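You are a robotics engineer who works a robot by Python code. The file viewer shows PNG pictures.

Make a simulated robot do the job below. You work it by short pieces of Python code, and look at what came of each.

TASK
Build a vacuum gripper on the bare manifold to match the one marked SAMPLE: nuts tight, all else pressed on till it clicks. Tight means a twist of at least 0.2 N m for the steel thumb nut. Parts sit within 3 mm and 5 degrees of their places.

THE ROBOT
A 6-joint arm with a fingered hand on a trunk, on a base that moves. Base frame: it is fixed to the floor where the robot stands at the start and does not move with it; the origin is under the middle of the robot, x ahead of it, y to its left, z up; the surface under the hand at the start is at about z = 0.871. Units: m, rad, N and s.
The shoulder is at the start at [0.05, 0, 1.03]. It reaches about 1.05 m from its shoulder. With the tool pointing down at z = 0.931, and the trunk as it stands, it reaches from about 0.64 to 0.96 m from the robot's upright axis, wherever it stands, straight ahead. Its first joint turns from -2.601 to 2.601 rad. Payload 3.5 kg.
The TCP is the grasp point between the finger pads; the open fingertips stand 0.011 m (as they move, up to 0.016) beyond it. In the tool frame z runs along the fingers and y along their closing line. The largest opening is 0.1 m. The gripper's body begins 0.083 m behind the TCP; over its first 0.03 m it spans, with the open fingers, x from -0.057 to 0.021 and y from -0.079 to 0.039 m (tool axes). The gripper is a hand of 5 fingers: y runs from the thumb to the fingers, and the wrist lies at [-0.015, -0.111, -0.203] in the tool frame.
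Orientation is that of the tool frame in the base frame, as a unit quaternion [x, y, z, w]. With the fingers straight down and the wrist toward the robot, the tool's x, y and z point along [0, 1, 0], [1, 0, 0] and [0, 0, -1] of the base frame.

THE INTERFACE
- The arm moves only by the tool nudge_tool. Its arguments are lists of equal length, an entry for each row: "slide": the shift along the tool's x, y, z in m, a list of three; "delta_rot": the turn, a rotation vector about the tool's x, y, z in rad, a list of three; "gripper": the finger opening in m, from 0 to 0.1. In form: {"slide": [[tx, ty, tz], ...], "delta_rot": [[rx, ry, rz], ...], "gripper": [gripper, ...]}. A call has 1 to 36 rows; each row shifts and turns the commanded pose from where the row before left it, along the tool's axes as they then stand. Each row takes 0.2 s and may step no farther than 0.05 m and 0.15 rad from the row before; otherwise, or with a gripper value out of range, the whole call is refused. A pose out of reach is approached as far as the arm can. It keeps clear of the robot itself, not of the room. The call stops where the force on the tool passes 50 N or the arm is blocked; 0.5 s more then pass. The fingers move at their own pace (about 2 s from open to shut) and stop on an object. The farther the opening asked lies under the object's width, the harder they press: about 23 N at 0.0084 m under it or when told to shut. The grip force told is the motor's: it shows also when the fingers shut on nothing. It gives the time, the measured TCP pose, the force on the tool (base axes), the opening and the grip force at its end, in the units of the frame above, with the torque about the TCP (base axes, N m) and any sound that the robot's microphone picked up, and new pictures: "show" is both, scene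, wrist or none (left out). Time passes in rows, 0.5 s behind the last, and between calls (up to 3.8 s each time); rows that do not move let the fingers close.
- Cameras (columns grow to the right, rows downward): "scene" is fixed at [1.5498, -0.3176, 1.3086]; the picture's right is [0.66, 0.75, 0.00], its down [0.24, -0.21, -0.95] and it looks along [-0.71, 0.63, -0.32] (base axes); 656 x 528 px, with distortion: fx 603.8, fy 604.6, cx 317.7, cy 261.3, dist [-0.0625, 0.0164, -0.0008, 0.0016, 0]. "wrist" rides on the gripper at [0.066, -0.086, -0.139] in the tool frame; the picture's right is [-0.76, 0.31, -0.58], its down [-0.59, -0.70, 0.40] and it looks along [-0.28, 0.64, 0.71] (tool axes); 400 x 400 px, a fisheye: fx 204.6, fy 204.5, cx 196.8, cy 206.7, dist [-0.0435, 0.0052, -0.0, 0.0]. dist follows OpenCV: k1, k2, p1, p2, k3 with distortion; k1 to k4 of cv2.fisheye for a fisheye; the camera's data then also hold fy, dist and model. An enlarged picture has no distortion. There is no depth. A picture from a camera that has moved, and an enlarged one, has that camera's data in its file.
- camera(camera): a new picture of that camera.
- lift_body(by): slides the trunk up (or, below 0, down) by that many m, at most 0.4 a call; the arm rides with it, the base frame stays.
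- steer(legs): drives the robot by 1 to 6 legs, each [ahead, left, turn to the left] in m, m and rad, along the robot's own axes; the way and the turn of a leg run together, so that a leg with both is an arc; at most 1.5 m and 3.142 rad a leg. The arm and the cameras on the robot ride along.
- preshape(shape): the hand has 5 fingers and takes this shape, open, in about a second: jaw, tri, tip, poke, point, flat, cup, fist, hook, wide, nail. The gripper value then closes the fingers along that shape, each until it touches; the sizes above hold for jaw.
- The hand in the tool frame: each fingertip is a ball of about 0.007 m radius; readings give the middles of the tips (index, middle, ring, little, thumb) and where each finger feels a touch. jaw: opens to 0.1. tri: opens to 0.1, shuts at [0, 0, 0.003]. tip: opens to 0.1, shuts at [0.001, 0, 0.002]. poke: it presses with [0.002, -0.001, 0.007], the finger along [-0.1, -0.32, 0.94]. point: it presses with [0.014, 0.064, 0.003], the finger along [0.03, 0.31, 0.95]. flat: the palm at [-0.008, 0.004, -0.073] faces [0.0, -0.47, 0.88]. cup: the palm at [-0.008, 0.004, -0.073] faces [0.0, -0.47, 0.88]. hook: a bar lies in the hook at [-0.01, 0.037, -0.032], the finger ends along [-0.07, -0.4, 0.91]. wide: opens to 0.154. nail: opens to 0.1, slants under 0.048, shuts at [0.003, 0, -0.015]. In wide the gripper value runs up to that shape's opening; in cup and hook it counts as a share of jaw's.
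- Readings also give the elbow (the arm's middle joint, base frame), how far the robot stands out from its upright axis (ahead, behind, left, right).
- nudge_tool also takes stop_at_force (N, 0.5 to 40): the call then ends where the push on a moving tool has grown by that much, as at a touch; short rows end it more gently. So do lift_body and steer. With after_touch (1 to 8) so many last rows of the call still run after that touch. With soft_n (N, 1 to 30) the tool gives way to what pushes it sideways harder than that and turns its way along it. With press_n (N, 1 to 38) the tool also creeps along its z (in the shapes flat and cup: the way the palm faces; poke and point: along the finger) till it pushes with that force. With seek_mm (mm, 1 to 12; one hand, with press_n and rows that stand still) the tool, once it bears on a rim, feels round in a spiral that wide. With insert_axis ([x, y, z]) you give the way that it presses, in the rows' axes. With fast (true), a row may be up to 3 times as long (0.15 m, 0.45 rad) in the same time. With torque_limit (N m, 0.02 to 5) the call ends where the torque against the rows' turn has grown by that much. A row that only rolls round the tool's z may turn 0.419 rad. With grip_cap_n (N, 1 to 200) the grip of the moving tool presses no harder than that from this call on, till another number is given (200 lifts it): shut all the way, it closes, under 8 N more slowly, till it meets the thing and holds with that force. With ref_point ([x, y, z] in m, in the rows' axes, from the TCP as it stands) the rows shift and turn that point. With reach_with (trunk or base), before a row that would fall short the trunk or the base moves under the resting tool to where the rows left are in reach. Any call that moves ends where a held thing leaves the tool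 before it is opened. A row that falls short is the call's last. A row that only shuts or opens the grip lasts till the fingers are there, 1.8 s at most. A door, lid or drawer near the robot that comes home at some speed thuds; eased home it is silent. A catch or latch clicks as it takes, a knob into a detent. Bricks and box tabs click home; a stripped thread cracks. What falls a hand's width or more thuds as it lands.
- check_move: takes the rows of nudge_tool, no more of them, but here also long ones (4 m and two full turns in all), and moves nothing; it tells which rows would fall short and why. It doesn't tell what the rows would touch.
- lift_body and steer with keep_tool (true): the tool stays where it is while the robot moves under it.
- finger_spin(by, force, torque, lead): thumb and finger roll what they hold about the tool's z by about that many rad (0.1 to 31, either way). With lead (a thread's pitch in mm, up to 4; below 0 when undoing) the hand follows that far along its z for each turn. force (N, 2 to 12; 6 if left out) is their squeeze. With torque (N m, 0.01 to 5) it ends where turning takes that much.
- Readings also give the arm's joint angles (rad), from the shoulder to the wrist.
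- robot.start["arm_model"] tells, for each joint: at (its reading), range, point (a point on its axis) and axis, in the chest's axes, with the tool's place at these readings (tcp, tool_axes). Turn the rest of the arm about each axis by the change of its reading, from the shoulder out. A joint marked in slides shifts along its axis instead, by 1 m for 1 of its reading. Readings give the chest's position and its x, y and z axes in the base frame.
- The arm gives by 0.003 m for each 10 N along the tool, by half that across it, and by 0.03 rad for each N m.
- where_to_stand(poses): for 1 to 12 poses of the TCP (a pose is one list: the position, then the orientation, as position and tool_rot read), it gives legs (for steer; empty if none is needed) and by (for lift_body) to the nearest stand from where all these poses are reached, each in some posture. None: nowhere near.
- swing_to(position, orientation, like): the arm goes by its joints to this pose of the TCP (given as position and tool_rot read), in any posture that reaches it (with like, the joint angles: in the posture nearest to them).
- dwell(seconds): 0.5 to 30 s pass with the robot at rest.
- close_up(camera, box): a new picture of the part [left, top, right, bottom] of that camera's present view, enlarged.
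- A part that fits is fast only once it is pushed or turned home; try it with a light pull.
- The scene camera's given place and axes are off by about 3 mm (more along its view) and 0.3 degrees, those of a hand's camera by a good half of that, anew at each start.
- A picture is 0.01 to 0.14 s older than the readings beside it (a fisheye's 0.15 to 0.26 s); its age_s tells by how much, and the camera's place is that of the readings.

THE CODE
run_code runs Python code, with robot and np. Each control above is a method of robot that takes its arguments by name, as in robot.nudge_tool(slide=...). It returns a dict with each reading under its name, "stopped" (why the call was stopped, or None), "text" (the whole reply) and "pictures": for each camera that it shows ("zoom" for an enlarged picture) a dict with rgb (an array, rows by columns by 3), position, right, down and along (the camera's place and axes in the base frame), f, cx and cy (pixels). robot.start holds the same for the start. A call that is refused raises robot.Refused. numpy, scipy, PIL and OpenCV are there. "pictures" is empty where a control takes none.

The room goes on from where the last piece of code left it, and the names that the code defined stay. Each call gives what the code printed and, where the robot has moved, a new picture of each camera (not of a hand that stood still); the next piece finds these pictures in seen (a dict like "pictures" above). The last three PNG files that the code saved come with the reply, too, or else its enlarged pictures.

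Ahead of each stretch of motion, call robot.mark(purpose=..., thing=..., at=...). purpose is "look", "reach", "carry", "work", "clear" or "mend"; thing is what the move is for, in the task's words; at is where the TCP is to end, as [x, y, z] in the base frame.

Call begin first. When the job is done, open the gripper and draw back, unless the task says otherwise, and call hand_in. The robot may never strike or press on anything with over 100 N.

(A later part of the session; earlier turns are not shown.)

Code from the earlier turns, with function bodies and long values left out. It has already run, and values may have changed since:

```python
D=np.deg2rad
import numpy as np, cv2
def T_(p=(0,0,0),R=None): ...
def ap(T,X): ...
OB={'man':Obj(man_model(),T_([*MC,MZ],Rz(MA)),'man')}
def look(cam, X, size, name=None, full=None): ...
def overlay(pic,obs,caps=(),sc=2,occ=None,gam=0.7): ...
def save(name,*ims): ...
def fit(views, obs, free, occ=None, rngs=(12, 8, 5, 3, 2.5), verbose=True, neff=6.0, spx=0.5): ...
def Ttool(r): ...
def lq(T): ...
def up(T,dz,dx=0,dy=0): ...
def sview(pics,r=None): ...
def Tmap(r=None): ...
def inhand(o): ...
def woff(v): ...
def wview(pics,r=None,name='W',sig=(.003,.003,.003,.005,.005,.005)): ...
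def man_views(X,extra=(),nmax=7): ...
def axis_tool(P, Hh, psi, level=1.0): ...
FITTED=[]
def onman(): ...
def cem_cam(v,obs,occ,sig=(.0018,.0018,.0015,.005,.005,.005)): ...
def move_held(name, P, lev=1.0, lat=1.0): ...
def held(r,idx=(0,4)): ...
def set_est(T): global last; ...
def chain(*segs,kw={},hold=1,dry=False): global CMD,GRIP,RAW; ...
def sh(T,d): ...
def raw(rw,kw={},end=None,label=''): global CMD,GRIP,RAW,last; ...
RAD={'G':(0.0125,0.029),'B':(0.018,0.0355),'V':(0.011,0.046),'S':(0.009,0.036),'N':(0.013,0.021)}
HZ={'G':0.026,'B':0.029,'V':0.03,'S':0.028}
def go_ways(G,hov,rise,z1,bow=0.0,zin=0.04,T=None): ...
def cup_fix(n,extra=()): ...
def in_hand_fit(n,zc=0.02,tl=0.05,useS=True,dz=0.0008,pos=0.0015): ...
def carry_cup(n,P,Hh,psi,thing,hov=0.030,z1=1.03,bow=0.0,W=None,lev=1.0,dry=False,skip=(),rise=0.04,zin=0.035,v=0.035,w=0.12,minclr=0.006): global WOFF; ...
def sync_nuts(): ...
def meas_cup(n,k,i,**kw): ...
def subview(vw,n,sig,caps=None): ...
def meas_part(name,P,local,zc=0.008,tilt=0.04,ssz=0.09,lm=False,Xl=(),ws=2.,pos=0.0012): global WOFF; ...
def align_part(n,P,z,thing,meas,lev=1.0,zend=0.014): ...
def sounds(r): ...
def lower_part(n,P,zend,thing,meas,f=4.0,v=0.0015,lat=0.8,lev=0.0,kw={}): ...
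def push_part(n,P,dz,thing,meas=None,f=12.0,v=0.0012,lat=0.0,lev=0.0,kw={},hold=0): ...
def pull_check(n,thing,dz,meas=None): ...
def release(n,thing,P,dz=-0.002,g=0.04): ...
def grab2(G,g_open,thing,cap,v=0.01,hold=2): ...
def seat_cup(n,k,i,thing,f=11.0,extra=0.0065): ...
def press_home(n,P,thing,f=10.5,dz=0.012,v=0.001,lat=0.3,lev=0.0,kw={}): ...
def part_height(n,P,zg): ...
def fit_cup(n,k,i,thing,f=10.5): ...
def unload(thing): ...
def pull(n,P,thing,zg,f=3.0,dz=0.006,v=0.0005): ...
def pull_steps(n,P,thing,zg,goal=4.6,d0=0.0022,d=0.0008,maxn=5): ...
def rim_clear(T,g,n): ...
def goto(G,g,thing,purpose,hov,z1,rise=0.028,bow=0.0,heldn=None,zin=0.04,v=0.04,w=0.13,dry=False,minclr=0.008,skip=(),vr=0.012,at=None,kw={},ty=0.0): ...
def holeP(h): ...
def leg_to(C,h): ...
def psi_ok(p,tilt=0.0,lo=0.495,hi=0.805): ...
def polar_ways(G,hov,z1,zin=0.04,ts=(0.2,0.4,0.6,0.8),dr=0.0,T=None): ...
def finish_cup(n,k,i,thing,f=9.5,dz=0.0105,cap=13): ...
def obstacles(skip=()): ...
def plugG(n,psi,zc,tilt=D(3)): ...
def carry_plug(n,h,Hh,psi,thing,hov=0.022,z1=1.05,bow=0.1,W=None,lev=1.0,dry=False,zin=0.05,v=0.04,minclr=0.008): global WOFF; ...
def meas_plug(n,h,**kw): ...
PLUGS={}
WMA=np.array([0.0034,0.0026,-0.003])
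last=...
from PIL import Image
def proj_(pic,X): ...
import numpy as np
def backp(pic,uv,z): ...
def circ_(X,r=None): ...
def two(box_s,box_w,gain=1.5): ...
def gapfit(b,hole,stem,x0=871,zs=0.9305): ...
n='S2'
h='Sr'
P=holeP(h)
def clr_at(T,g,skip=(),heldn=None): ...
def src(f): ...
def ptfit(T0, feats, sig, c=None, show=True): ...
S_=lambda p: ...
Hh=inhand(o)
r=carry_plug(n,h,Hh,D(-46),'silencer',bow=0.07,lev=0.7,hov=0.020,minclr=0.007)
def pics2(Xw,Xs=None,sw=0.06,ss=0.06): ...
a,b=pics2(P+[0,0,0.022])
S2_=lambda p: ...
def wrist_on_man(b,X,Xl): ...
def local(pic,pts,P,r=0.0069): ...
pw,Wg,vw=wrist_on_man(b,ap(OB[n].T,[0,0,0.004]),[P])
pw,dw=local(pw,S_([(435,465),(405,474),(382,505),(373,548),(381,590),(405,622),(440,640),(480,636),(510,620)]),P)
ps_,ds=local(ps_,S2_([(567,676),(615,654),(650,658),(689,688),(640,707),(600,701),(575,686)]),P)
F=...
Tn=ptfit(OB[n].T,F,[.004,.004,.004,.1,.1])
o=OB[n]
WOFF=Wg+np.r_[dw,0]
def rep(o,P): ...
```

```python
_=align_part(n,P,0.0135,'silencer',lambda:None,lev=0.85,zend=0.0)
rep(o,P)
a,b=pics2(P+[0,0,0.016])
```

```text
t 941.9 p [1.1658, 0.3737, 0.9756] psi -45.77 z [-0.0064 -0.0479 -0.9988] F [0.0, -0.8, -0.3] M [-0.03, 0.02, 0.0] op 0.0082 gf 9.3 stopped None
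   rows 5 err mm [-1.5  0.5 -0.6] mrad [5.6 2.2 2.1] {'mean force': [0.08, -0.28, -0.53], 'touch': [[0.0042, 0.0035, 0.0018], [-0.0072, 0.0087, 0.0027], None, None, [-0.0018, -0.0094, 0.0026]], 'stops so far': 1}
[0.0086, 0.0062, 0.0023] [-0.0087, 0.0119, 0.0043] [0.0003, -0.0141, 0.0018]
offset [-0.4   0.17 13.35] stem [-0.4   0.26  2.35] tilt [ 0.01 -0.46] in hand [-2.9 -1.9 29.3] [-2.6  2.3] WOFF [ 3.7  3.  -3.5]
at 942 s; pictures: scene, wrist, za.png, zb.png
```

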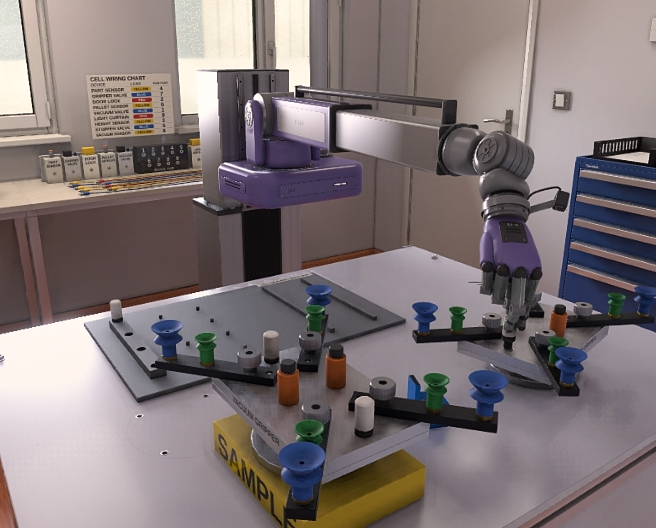

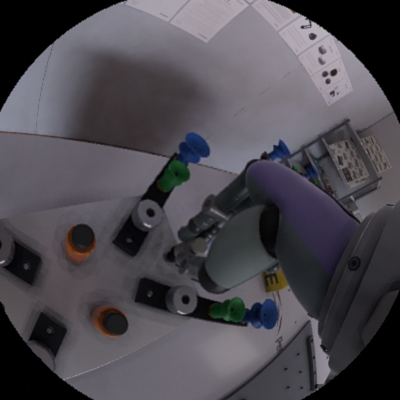

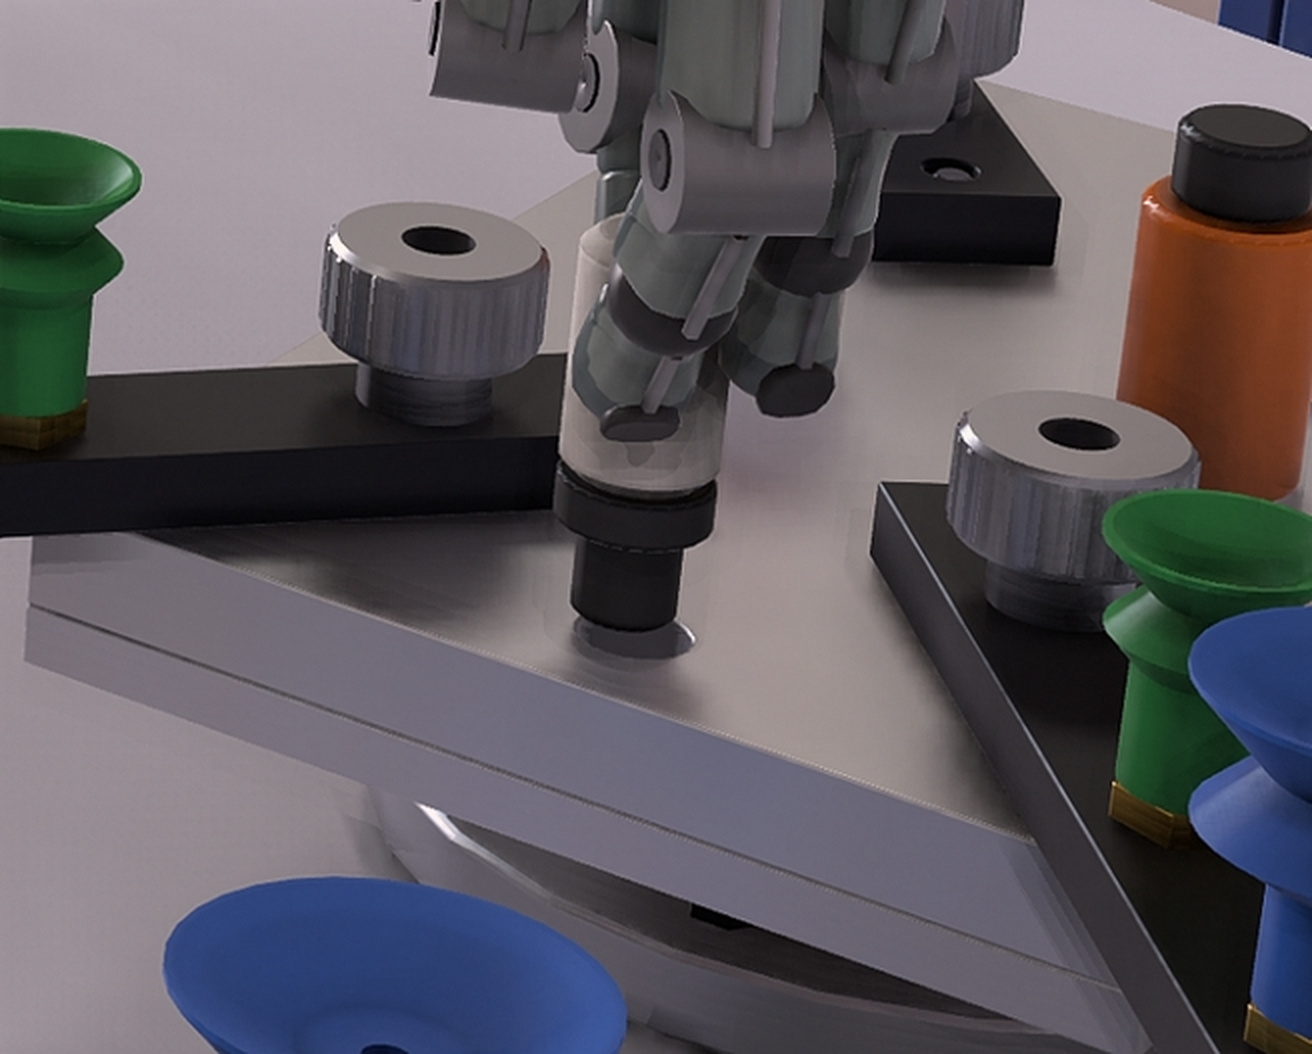

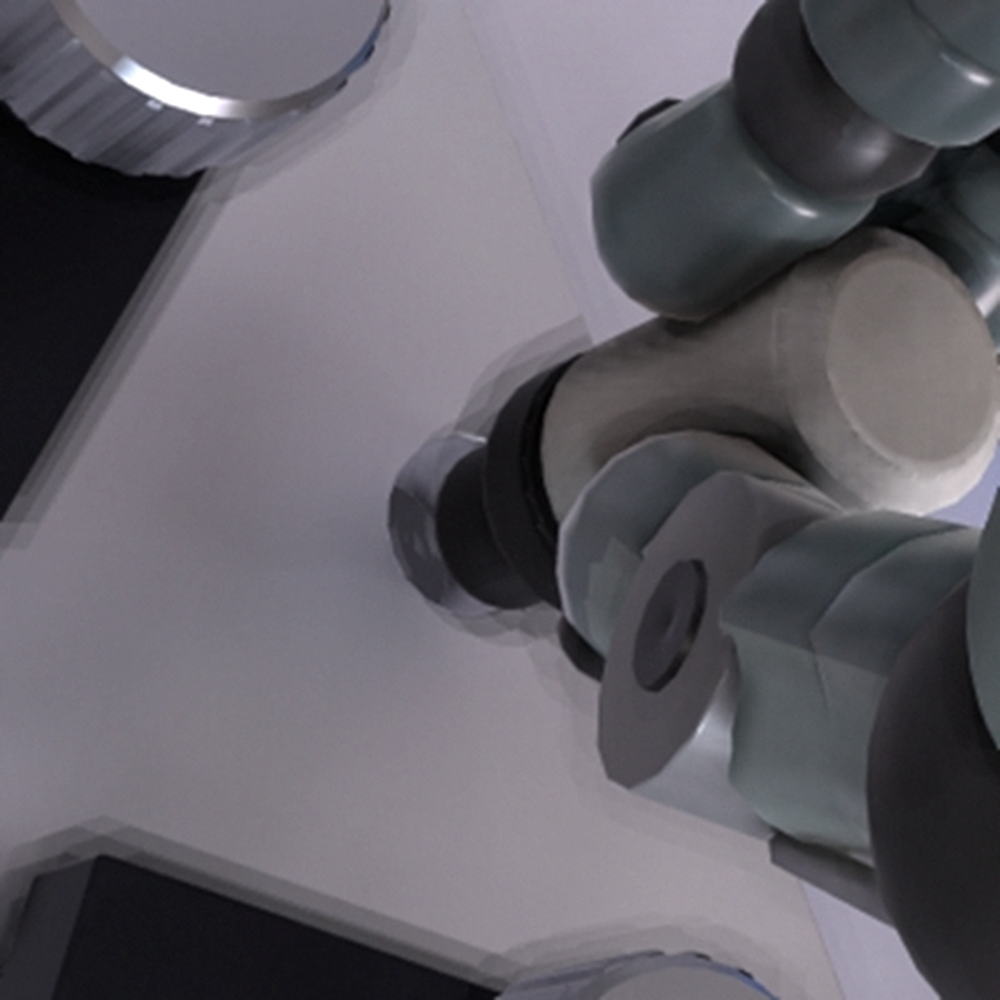

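```python
pw,Wg,vw=wrist_on_man(b,ap(OB[n].T,[0,0,0.004]),[P]); print('Wg',Wg*1000)
ps_=sview([a]).pics[0]
pw,dw=local(pw,S_([(465,434),(432,439),(402,468),(388,510),(395,555),(420,592),(455,613),(495,612)]),P,0.0068)
ps_,ds=local(ps_,S2_([(573,635),(696,640),(645,658),(600,652),(680,652),(688,627)]),P,0.0068)
F=[(pw,S_([(460,460),(443,485),(436,520),(444,562),(470,595),(505,609)]),'c',0.0058,-0.0106,1),
   (pw,S_([(527,382),(500,415),(486,450),(483,490),(495,540),(522,580)]),'c',0.009,0.0008,0.7),
   (pw,S_([(580,355),(557,385),(544,420),(541,455),(548,495),(558,520)]),'c',0.009,0.0075,0.7),
   (pw,S_([(880,248),(850,278),(830,330),(833,385),(862,436),(918,463),(965,452)]),'c',0.0068,0.036,0.7),
   (ps_,S2_([(575,612),(600,627),(630,632),(660,627),(676,614)]),'c',0.0058,-0.0106,1),
   (ps_,S2_([(572,590),(575,560),(679,590),(682,560)]),'s',0.00585,0,1),
   (ps_,S2_([(557,518),(585,540),(640,550),(685,546),(711,532)]),'c',0.009,0.0008,0.7),
   (ps_,S2_([(555,495),(717,495),(561,440),(570,330),(579,255),(722,450),(727,400)]),'s',0.0089,0,1)]
o.T=ptfit(OB[n].T,F,[.004,.004,.004,.1,.1]); WOFF=Wg+np.r_[dw,0]; rep(o,P)
print(np.round(RAW[:3,3],4),np.round(CMD[:3,3],4),last['position'])
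save('v1',overlay(pw,[o],(),sc=1.3,gam=.5),overlay(ps_,[o],(),sc=1,gam=.6))
```

```text
Wg [ 2.6044  2.1842 -3.3102]
  hole shift mm [ 0.22 -0.46] rms 0.12 free r 6.63
  hole shift mm [ 0.12 -0.1 ] rms 0.34 free r 7.23
[array([-0.  , -0.05, -0.02,  0.15,  0.2 ,  0.19]), array([-0.18, -0.2 , -0.08,  0.  ,  0.06,  0.  ]), array([-0.11, -0.25, -0.26, -0.25, -0.26, -0.28]), array([ 0.02, -0.42, -0.17,  0.19,  0.29, -0.04, -0.12]), array([0.25, 0.39, 0.33, 0.04, 0.12]), array([0.02, 0.01, 0.14, 0.13]), array([-0.21, -0.04, -0.26, -0.36, -0.13]), array([-0.11,  0.18, -0.18, -0.  , -0.19,  0.21,  0.18])]
offset [-1.03 -0.81 13.76] stem [-1.05 -0.68  2.77] tilt [ 0.06 -0.65] in hand [-2.6 -2.  29.1] [-2.7  2.5] WOFF [ 2.8  1.7 -3.3]
[1.1658 0.3737 0.9756] [1.1673 0.3732 0.9762] [1.1669475859974148, 0.3732919110502765, 0.9760495925866843]
at 942 s; pictures: v1.png
```

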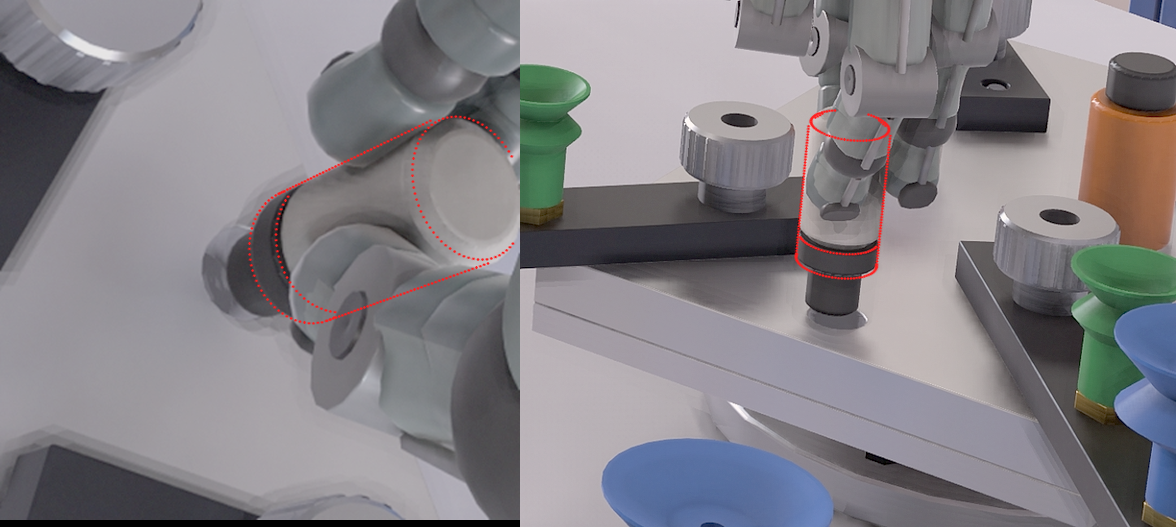

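```python
Hh=inhand(o); T1=move_held(n,P+[0,0,0.0130],0.5,1.0); T2=move_held(n,P+[0,0,0.0025],0.5,1.0)
print(np.round((T1[:3,3]-Ttool(last)[:3,3])*1000,2),clr_at(T2,0.012,skip=(n,)))
robot.mark(purpose='carry',thing='silencer',at=[float(x) for x in T2[:3,3]])
r=chain(([T1],None,dict(minrows=2,v=0.002)),([T2],None,dict(v=0.0013,ease=False)),hold=0,kw=dict(stop_at_force=5.0))
o.T=Tmap()@Hh; rep(o,P); print(r['fingertips'])
a,b=pics2(P+[0,0,0.012])
```

```text
[ 1.02  0.97 -0.77] [('N3', 11.0), ('N2', 12.4), ('NR', 15.6), ('plate', 17.3)]
t 944.4 p [1.1692, 0.3743, 0.9652] psi -45.75 z [-0.0027 -0.0572 -0.9984] F [-0.5, 0.8, 0.2] M [0.02, 0.03, 0.01] op 0.0079 gf 9.4 stopped None
   rows 11 err mm [1.2 0.  0.4] mrad [ 0.5 -1.5  1.7] {'touch': [[0.0042, 0.0035, 0.0021], [-0.0076, 0.0074, 0.0029], None, None, [-0.0023, -0.0094, 0.0026]], 'stops so far': 1}
offset [0.32 0.01 2.6 ] stem [ 0.32  0.08 -8.4 ] tilt [ 0.01 -0.33] in hand [-2.6 -2.  29.1] [-2.7  2.5] WOFF [ 2.8  1.7 -3.3]
[[0.0094, 0.0059, 0.002], [-0.0094, 0.0108, 0.003], [-0.0231, -0.0203, -0.0561], [-0.032, -0.0166, -0.0629], [-0.0001, -0.0151, 0.0019]]
at 944 s; pictures: scene, wrist, za.png, zb.png
```

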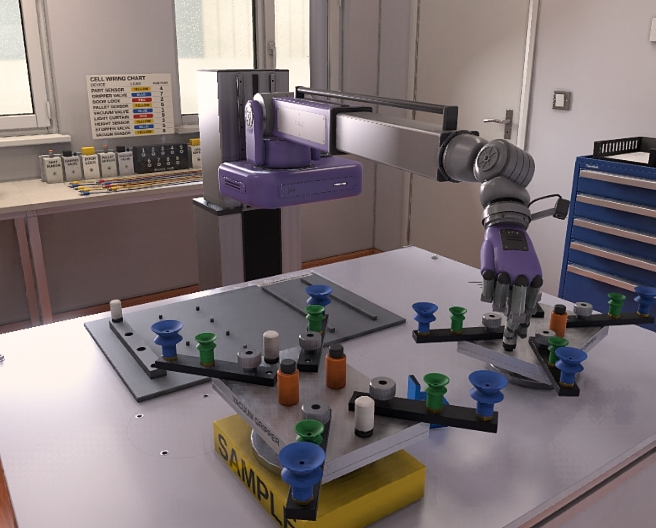

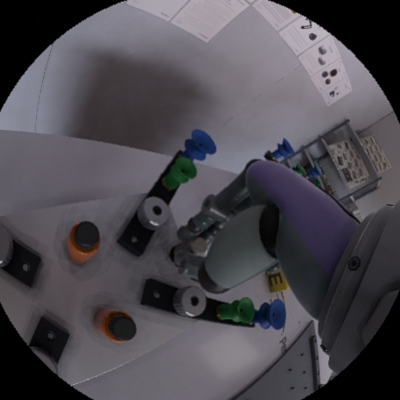

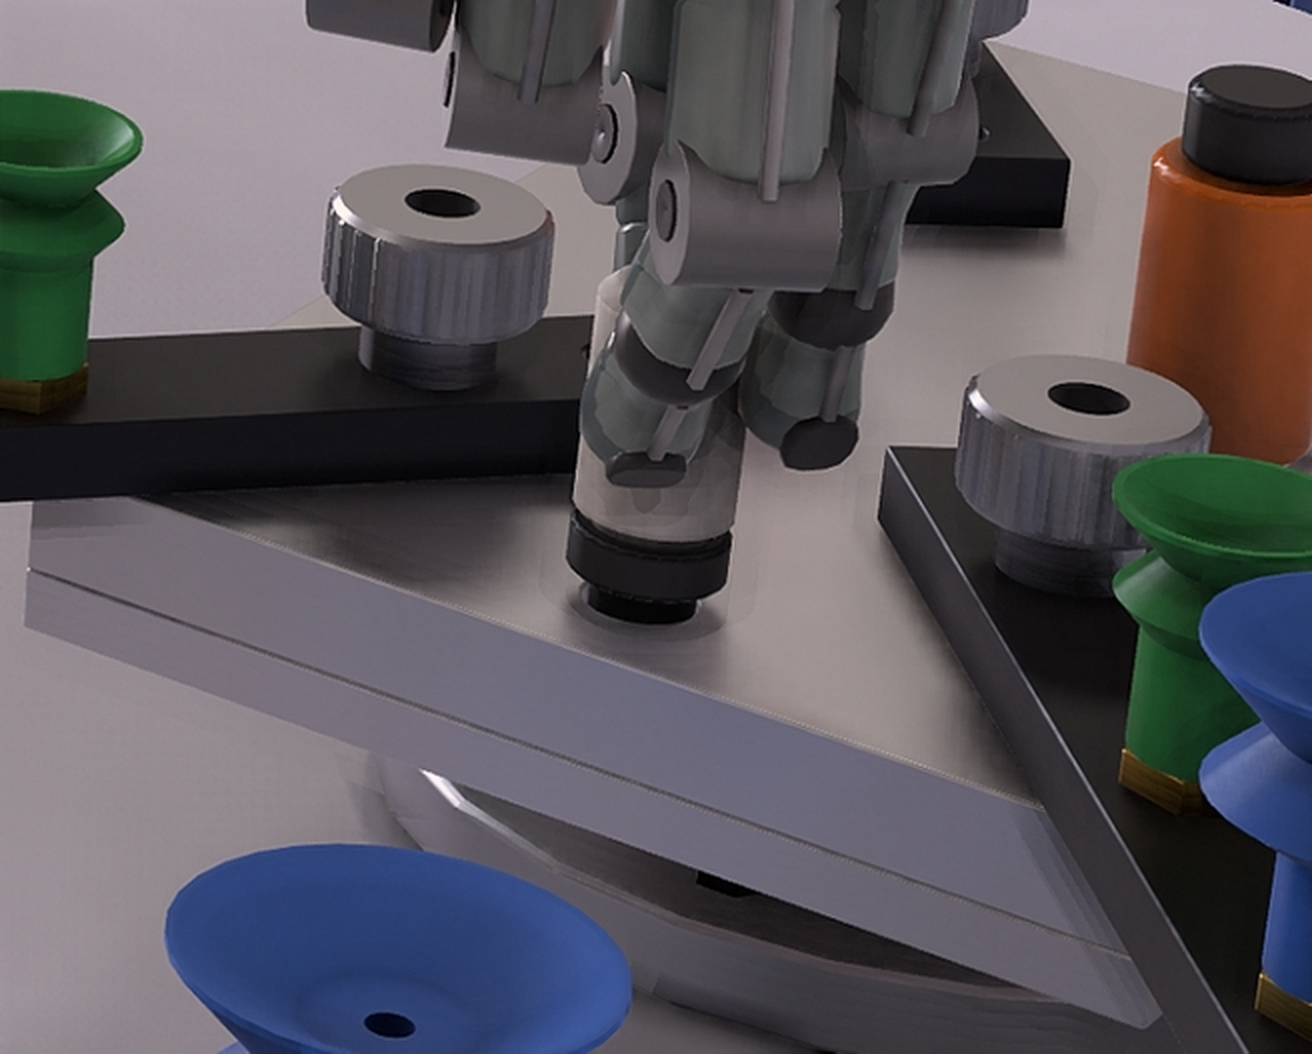

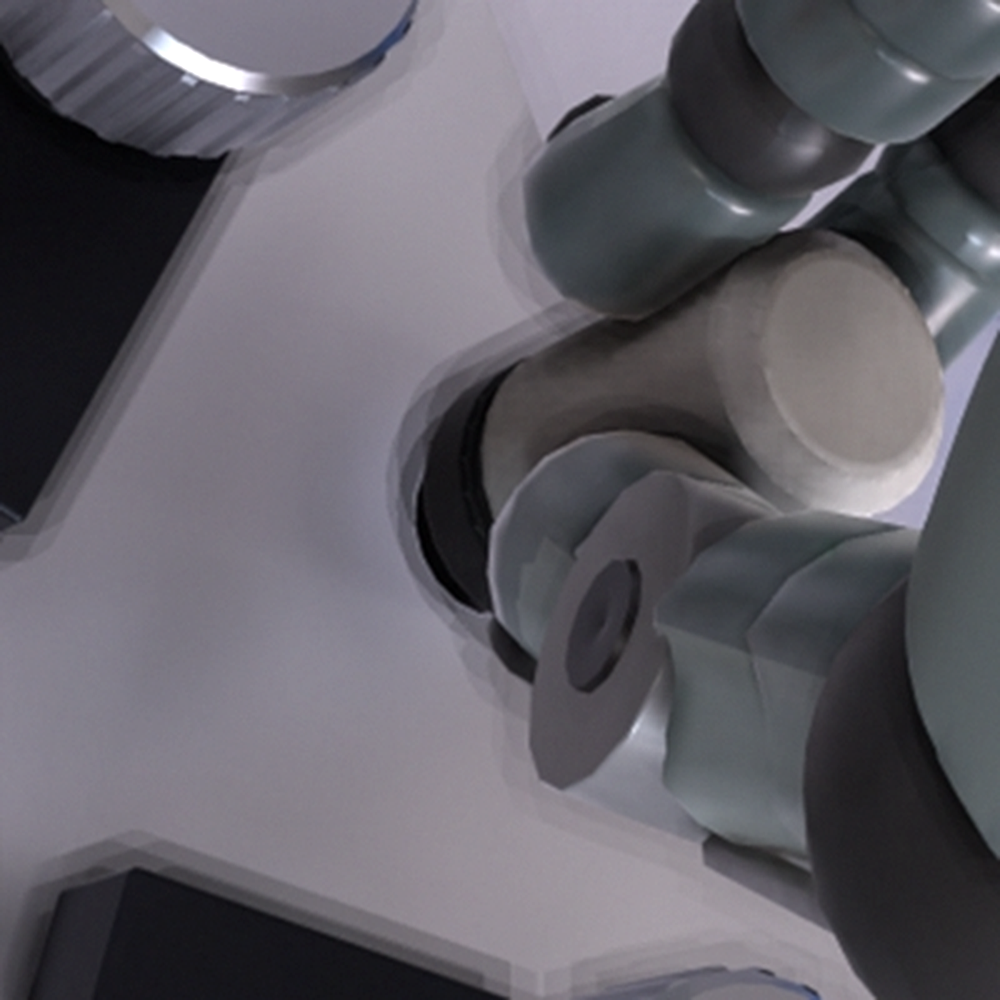

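```python
r=press_home(n,P,'silencer',f=13,dz=0.012,lat=0.0,kw=dict(grip_cap_n=19))
z_=part_height(n,P,0.0005)
```

```text
t 947.8 p [1.1681, 0.3766, 0.9602] psi -45.65 z [-0.0026 -0.0572 -0.9984] F [-2.6, 5.1, 3.8] M [-0.01, 0.03, 0.0] op 0.0062 gf 19.0 stopped stopped in row 13: the force on the tool changed by as much as was asked; the commanded pose now lies on the row's line, as far along as the tool got
   rows 13 err mm [-0.2  2.3  7.3] mrad [ 0.4 -1.1  3.1] {'touch': [[0.0024, 0.0028, 0.0009], [-0.0123, 0.0074, 0.0032], None, None, [-0.0034, -0.0076, 0.002]], 'heard': 'snap', 'stops so far': 1}
[0.0076, 0.0026, 0.0009] [-0.015, 0.0098, 0.003] [-0.0012, -0.0116, 0.002] HEARD snap
offset [-0.08  0.44  0.22] tilt [-0.1 -0.2] [[124, 98]]
at 948 s; pictures: scene, wrist, v1.png
```

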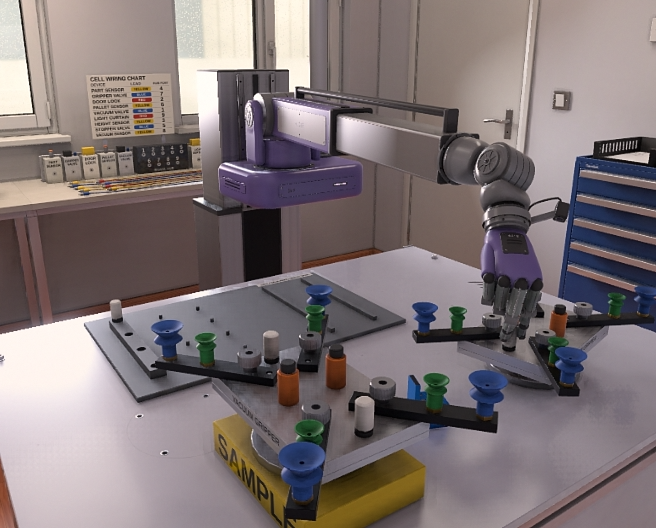

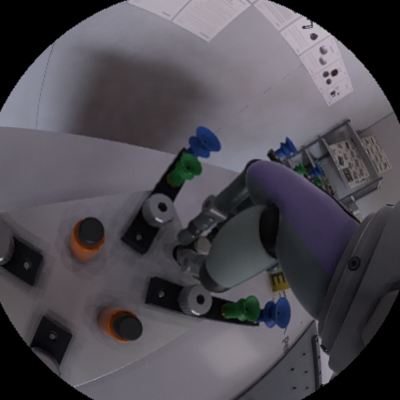

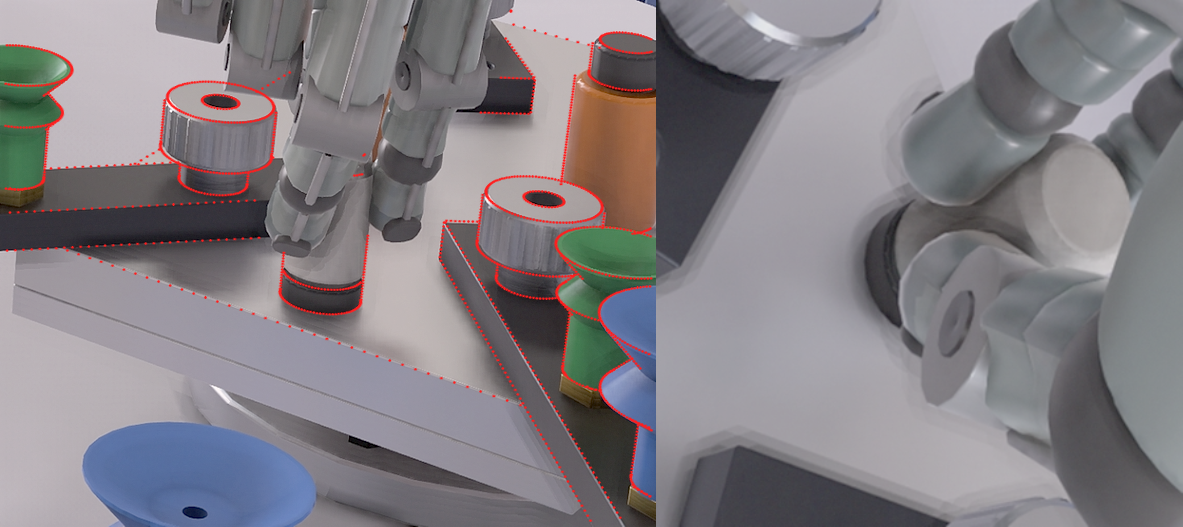

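```python
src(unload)
OB[n].T=T_(P+[0,0,0.0003])
T=Ttool(last); G=up(sh(T,np.array([-0.0004,0.0009,0])),0.0014)
robot.mark(purpose='work',thing='silencer',at=[float(x) for x in up(T,0.003)[:3,3]])
r=chain(([G],None,dict(v=0.0012,ease=False,minrows=1)),hold=2,kw=dict(grip_cap_n=13)); set_est(G); print(r['fingertips'])
for i in range(6):
    if r['mean force'][2]<-2.3 or r.get('heard') or not held(r,(0,4)): break
    G=up(G,0.0006 if r['mean force'][2]>-1 else 0.0004)
    r=chain(([G],None,dict(v=0.0012,ease=False,minrows=1)),hold=2); set_est(G); print(r['fingertips'][0],r['fingertips'][1],r['fingertips'][4])
z_=part_height(n,P,0.0003)
```

```text
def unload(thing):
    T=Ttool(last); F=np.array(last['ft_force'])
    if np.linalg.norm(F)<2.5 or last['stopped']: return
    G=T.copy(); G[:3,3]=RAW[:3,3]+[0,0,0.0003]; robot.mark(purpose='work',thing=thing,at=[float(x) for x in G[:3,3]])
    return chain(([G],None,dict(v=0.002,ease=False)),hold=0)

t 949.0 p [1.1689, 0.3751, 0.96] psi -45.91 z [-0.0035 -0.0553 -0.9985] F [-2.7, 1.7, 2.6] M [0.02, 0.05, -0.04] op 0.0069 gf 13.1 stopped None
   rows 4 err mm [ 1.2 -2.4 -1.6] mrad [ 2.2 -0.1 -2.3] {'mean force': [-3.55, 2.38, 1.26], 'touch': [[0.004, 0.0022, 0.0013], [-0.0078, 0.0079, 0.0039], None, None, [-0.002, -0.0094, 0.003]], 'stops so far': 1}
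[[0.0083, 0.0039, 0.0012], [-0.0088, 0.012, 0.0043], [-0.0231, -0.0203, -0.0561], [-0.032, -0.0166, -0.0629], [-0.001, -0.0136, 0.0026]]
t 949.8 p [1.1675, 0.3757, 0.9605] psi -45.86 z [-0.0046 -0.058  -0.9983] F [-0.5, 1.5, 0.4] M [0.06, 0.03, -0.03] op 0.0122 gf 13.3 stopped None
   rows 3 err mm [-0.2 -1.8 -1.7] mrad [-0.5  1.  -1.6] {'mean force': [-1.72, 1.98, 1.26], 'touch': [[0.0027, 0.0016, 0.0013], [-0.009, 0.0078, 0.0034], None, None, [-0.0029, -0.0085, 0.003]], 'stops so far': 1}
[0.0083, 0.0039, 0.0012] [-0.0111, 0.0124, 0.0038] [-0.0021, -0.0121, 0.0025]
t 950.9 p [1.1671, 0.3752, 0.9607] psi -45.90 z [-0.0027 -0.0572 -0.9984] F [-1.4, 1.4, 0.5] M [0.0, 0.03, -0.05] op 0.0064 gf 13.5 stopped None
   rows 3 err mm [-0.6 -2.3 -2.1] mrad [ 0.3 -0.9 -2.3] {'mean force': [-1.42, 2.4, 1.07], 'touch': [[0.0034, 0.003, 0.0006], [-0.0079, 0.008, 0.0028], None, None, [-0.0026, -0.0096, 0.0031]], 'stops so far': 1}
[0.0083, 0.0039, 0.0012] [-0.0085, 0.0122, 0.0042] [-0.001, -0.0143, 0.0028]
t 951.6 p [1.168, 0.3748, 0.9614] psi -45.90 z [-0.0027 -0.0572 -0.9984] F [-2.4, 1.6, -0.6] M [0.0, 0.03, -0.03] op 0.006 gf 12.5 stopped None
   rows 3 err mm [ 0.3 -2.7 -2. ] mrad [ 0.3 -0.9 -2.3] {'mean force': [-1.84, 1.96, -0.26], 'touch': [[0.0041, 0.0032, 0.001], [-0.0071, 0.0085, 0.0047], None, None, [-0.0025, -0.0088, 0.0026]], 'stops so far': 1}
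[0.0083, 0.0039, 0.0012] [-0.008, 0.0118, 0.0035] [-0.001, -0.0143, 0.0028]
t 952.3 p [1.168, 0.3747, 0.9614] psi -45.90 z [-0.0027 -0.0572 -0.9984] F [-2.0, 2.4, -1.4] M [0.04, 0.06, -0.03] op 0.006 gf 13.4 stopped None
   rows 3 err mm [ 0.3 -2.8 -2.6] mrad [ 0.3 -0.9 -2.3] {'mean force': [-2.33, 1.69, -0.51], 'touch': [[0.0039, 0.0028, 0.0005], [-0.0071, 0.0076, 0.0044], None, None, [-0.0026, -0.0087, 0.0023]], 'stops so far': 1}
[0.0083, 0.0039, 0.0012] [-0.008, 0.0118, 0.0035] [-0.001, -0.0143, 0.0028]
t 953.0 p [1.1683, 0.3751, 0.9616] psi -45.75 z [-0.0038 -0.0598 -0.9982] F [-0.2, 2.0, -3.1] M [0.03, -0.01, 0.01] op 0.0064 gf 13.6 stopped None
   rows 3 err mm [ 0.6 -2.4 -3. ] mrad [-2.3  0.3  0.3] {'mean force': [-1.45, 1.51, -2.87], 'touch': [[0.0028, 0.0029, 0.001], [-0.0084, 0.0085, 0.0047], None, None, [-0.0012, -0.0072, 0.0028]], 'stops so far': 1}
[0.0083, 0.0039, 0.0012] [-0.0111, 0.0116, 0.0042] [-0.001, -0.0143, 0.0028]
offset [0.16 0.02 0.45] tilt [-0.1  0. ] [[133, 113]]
at 953 s; pictures: scene, wrist, v1.png
```

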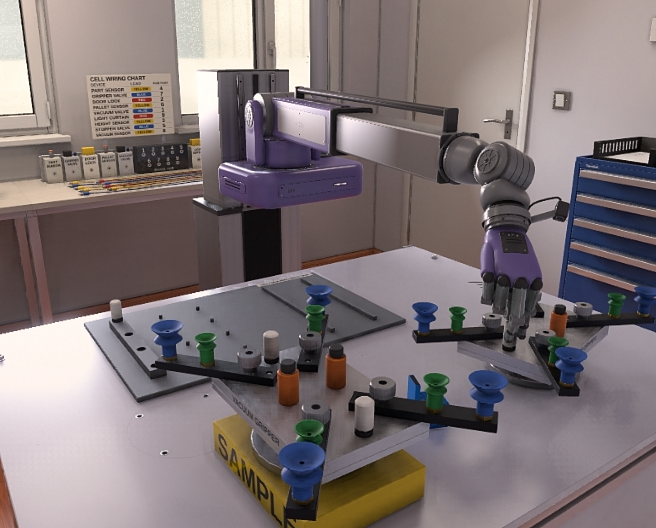

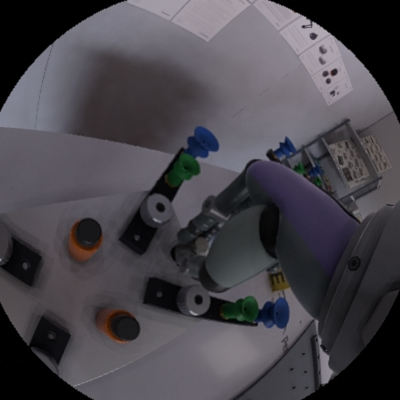

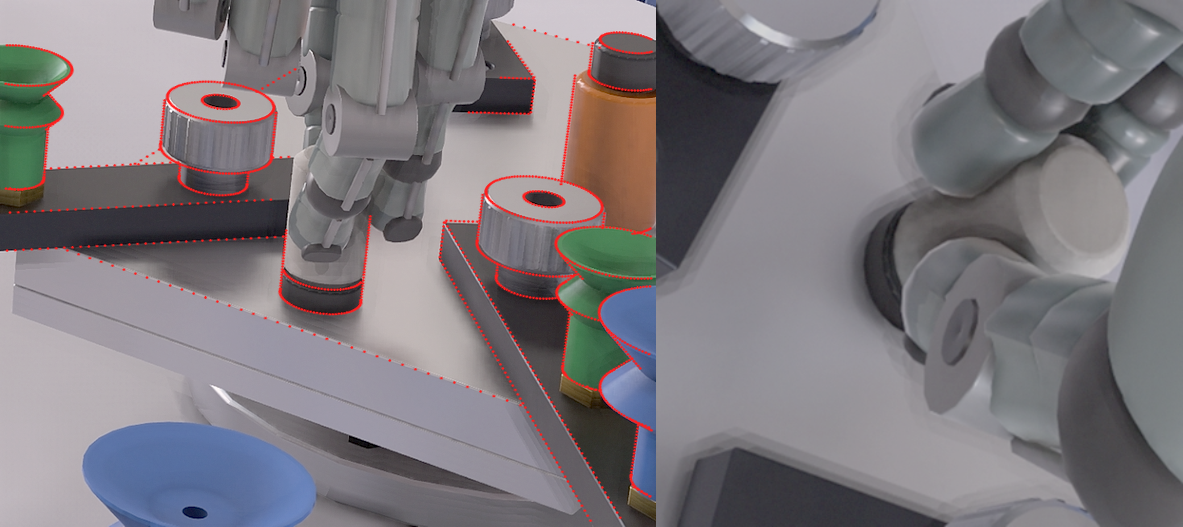

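```python
OB[n].T=T_(P+[0,0,0.0003])
T=Ttool(last); Tq=T.copy(); Tq[:3,3]=[1.1675,0.3752,0.9625]
for g_ in (0.028,0.031,0.034): print(g_,rim_clear(Tq,g_,n),clr_at(Tq,g_,skip=(n,)))
g_=0.031
assert min(rim_clear(Tq,g_,n))>2 and clr_at(Tq,g_,skip=(n,))[0][1]>2.5
robot.mark(purpose='clear',thing='silencer',at=[float(x) for x in up(Tq,0.03)[:3,3]])
r=chain(([Tq],None,dict(minrows=1,ease=False)),([Tq],g_,dict(minrows=1)),hold=0); set_est(CMD)
FITTED.append(n) if n not in FITTED else None; PLUGS[n]=h
z_=part_height(n,P,0.0003); OB[n].T=T_(P+[0,0,0.0003]); print(r['fingertips'])
```

```text
0.028 [8.7 5.6 5.4] [('N3', 5.9), ('NR', 7.7), ('N2', 14.0), ('plate', 14.7)]
0.031 [10.   7.   6.9] [('N3', 5.4), ('NR', 6.8), ('N2', 14.5), ('plate', 14.6)]
0.034 [11.3  8.5  8.3] [('N3', 5.1), ('NR', 6.0), ('plate', 14.6), ('N2', 15.2)]
t 954.6 p [1.1671, 0.371, 0.9608] psi -45.76 z [-0.0008 -0.0564 -0.9984] F [-0.5, 0.2, -0.4] M [0.01, -0.03, 0.04] op 0.0344 gf 0.1 stopped None
   rows 2 err mm [-0.4 -4.2 -1.7] mrad [ 1.  -2.7  0.4] {'stops so far': 1}
offset [-0.01  0.31  0.33] tilt [ 0.2 -0.3] [[173, 153]]
[[0.0081, 0.0232, 0.004], [-0.0095, 0.0222, 0.0027], [-0.0232, -0.017, -0.0435], [-0.033, -0.0163, -0.0501], [-0.0004, -0.0245, 0.0018]]
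at 955 s; pictures: scene, wrist, v1.png
```

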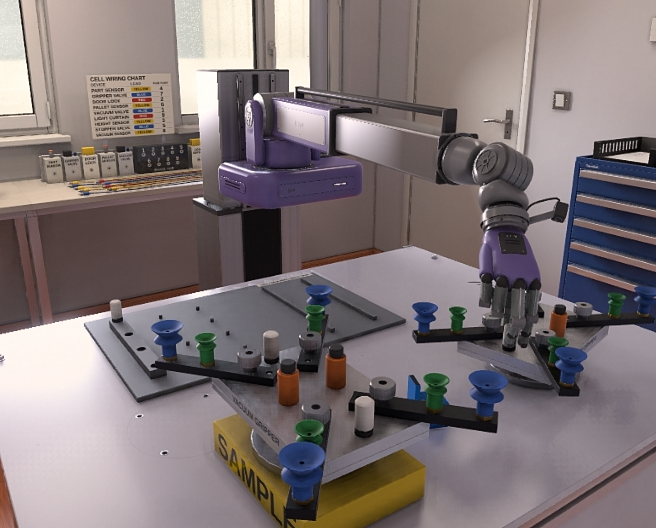

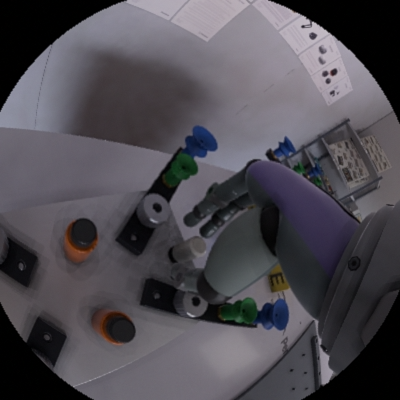

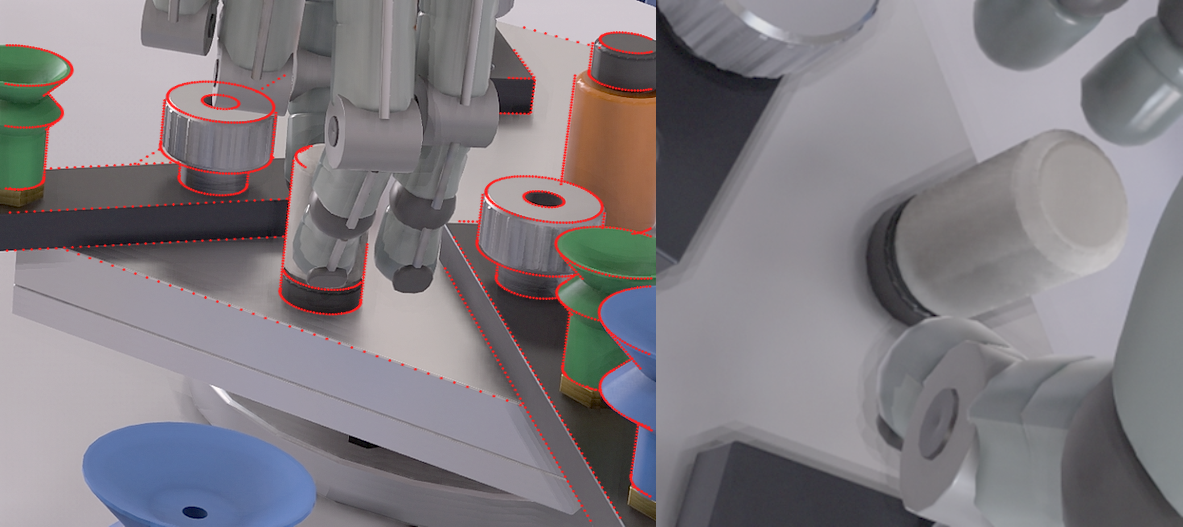

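```python
set_est(RAW); print(rim_clear(RAW,0.031,n),clr_at(RAW,0.031,skip=(n,)))
n='S1'; h='Sl'; P=holeP(h); o=OB[n]
WOFF=np.array([0.0003,0.0012,-0.0018])
G=plugG(n,D(-50),0.028,tilt=D(2)); print(lq(G),lq(up(G,0.032)))
Ts=goto(G,0.036,'silencer','reach',0.032,1.04,rise=0.046,bow=0.07,v=0.045,dry=True)
r=goto(G,0.036,'silencer','reach',0.032,1.04,rise=0.046,bow=0.07,v=0.045)
b=look('wrist',ap(o.T,[0,0,0.018]),0.07); a=look('scene',ap(o.T,[0,0,0.03]),0.08)
Image.fromarray(np.clip(np.array(Image.fromarray(b['rgb']).resize((1000,1000),Image.LANCZOS))*1.35,0,255).astype(np.uint8)).save('zb.png')
```

```text
[11.1 10.5  3.8] [('N3', 3.0), ('NR', 6.5), ('plate', 12.9), ('N2', 18.6)]
(np.float64(0.5878169363717559), np.float64(0.826757517640693)) (np.float64(0.5854989206707104), np.float64(0.8795843060636969))
rows 24 L 0.552..0.802 q6max 1.07 every row is in reach [('S1', 19.7, 16), ('S2', 37.4, 0), ('N3', 37.9, 0), ('B4', 45.7, 3)]
rows 24 L 0.552..0.802 q6max 1.07 every row is in reach [('S1', 19.7, 16), ('S2', 37.4, 0), ('N3', 37.9, 0), ('B4', 45.7, 3)]
t 960.1 p [0.6254, 0.0501, 0.958] psi -50.12 z [ 0.021  -0.0285 -0.9994] F [0.2, 0.1, 0.4] M [0.02, -0.03, -0.01] op 0.0334 gf 0.0 stopped None
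   rows 24 err mm [-0.2  4.1  2.4] mrad [-1.8  1.4 -2.2] {'mean force': [0.0, -0.06, -0.15], 'stops so far': 1}
at 960 s; pictures: scene, wrist, zb.png
```

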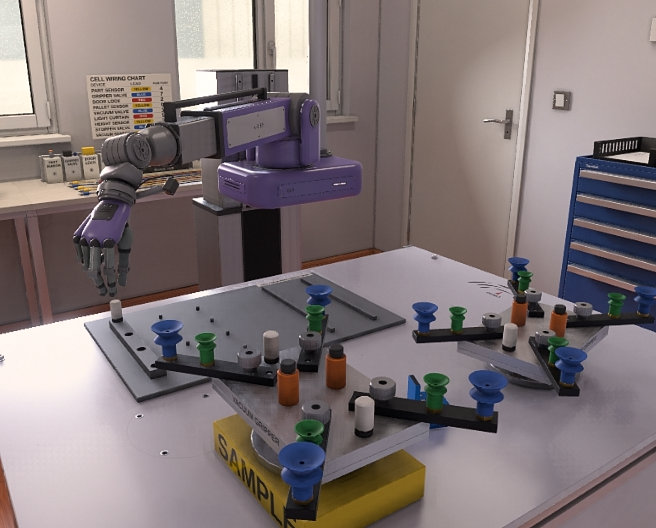

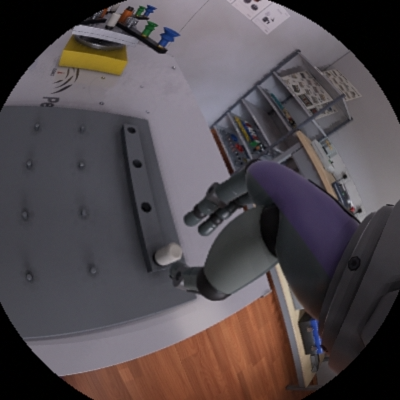

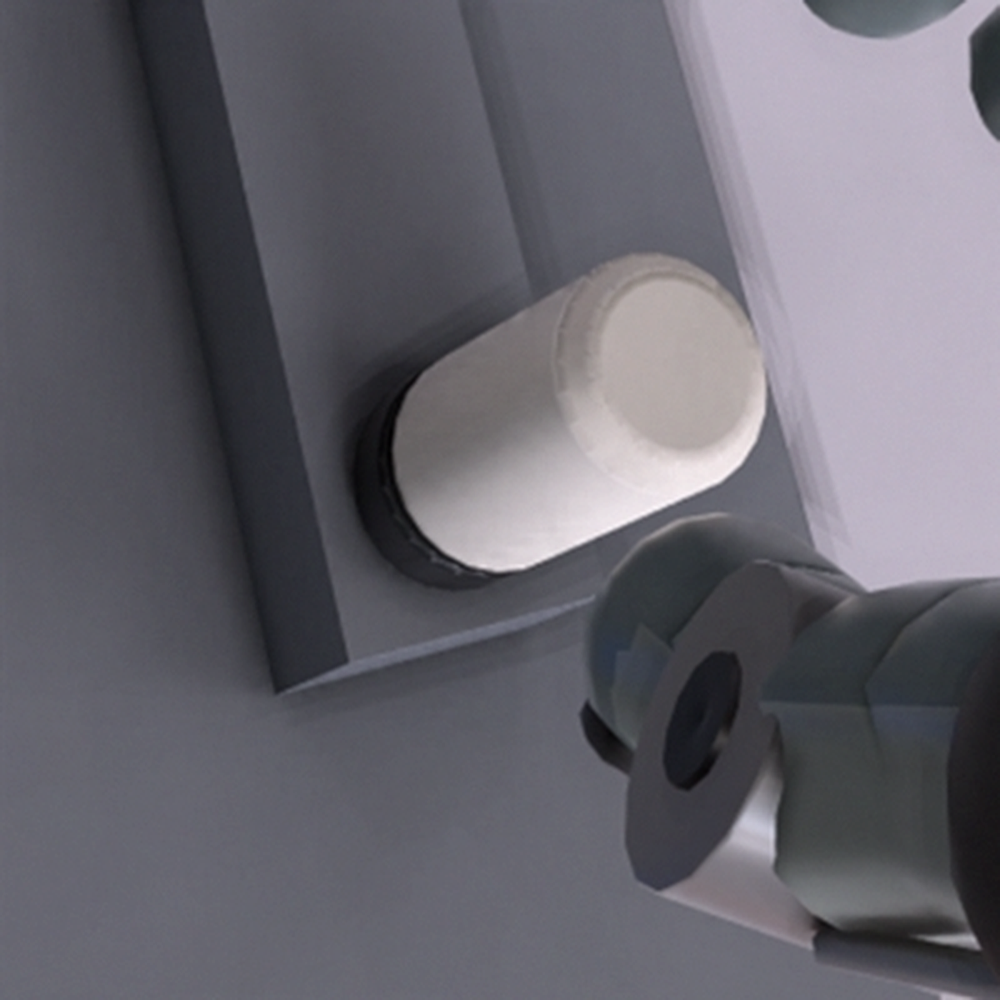

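```python
vw=wview([b]); pw=vw.pics[0]
F=[(pw,S_([(420,377),(402,402),(393,440),(396,480),(412,520),(445,553),(485,571)]),'c',0.009,0.0075,0.7),
   (pw,S_([(460,352),(520,315),(570,288),(545,560),(620,526),(700,492)]),'s',0.009,0,1),
   (pw,S_([(665,276),(625,292),(602,335),(603,385),(630,430),(685,450),(735,432),(757,385),(745,330),(710,290)]),'c',0.0068,0.036,0.7),
   (pw,S_([(640,253),(610,261),(752,452),(730,477)]),'c',0.009,0.0335,0.5)]
Tm=o.T.copy()
for sz in (0.0005,0.002,0.01):
    Tn=ptfit(Tm,F,[.01,.01,sz,.01,.01],show=sz==0.002); print(sz,np.round((Tn[:3,3]-Tm[:3,3])*1000,1),np.round(np.rad2deg(Tn[:2,2]),1),np.round((np.linalg.inv(Tmap())@Tn)[:3,3]*1000,1))
print(np.round(RAW[:3,3],4),np.round(CMD[:3,3],4),np.round(last['position'],4))
vs=sview([a]); im=overlay(vs.pics[0],[o],(),sc=2,gam=.6)
Tt=Tmap()
for q in proj_(vs.pics[0],ap(Tt,np.array(last['fingertips'])[[0,1,4]])): 
    cv2.circle(im,(int(q[0]*2),int(q[1]*2)),int(2*0.007*vs.pics[0]['f']/np.linalg.norm(Tt[:3,3]-vs.pics[0]['position'])*1.12),(0,255,0),1)
Image.fromarray(im).save('za.png')
```

```text
0.0005 [ 1.6  0.2 -1.5] [-0.  -0.1] [-0.1 -0.4 65.8]
[array([ 0.05,  0.11,  0.03,  0.01,  0.04, -0.06,  0.01]), array([-0.15, -0.  , -0.14, -0.03, -0.07,  0.04]), array([-0.1 , -0.09, -0.1 ,  0.04,  0.01, -0.41, -0.22,  0.01, -0.04, -0.09]), array([0.12, 0.09, 0.16, 0.11])]
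0.002 [ 1.7 -0.7 -3.3] [ 0.  -0.5] [-0.7  0.3 67.6]
0.01 [ 1.7 -0.9 -3.7] [ 0.  -0.6] [-0.8  0.4 68. ]
[0.6254 0.0501 0.958 ] [0.6256 0.046  0.9556] [0.6255 0.0481 0.9568]
at 960 s; pictures: za.png
```

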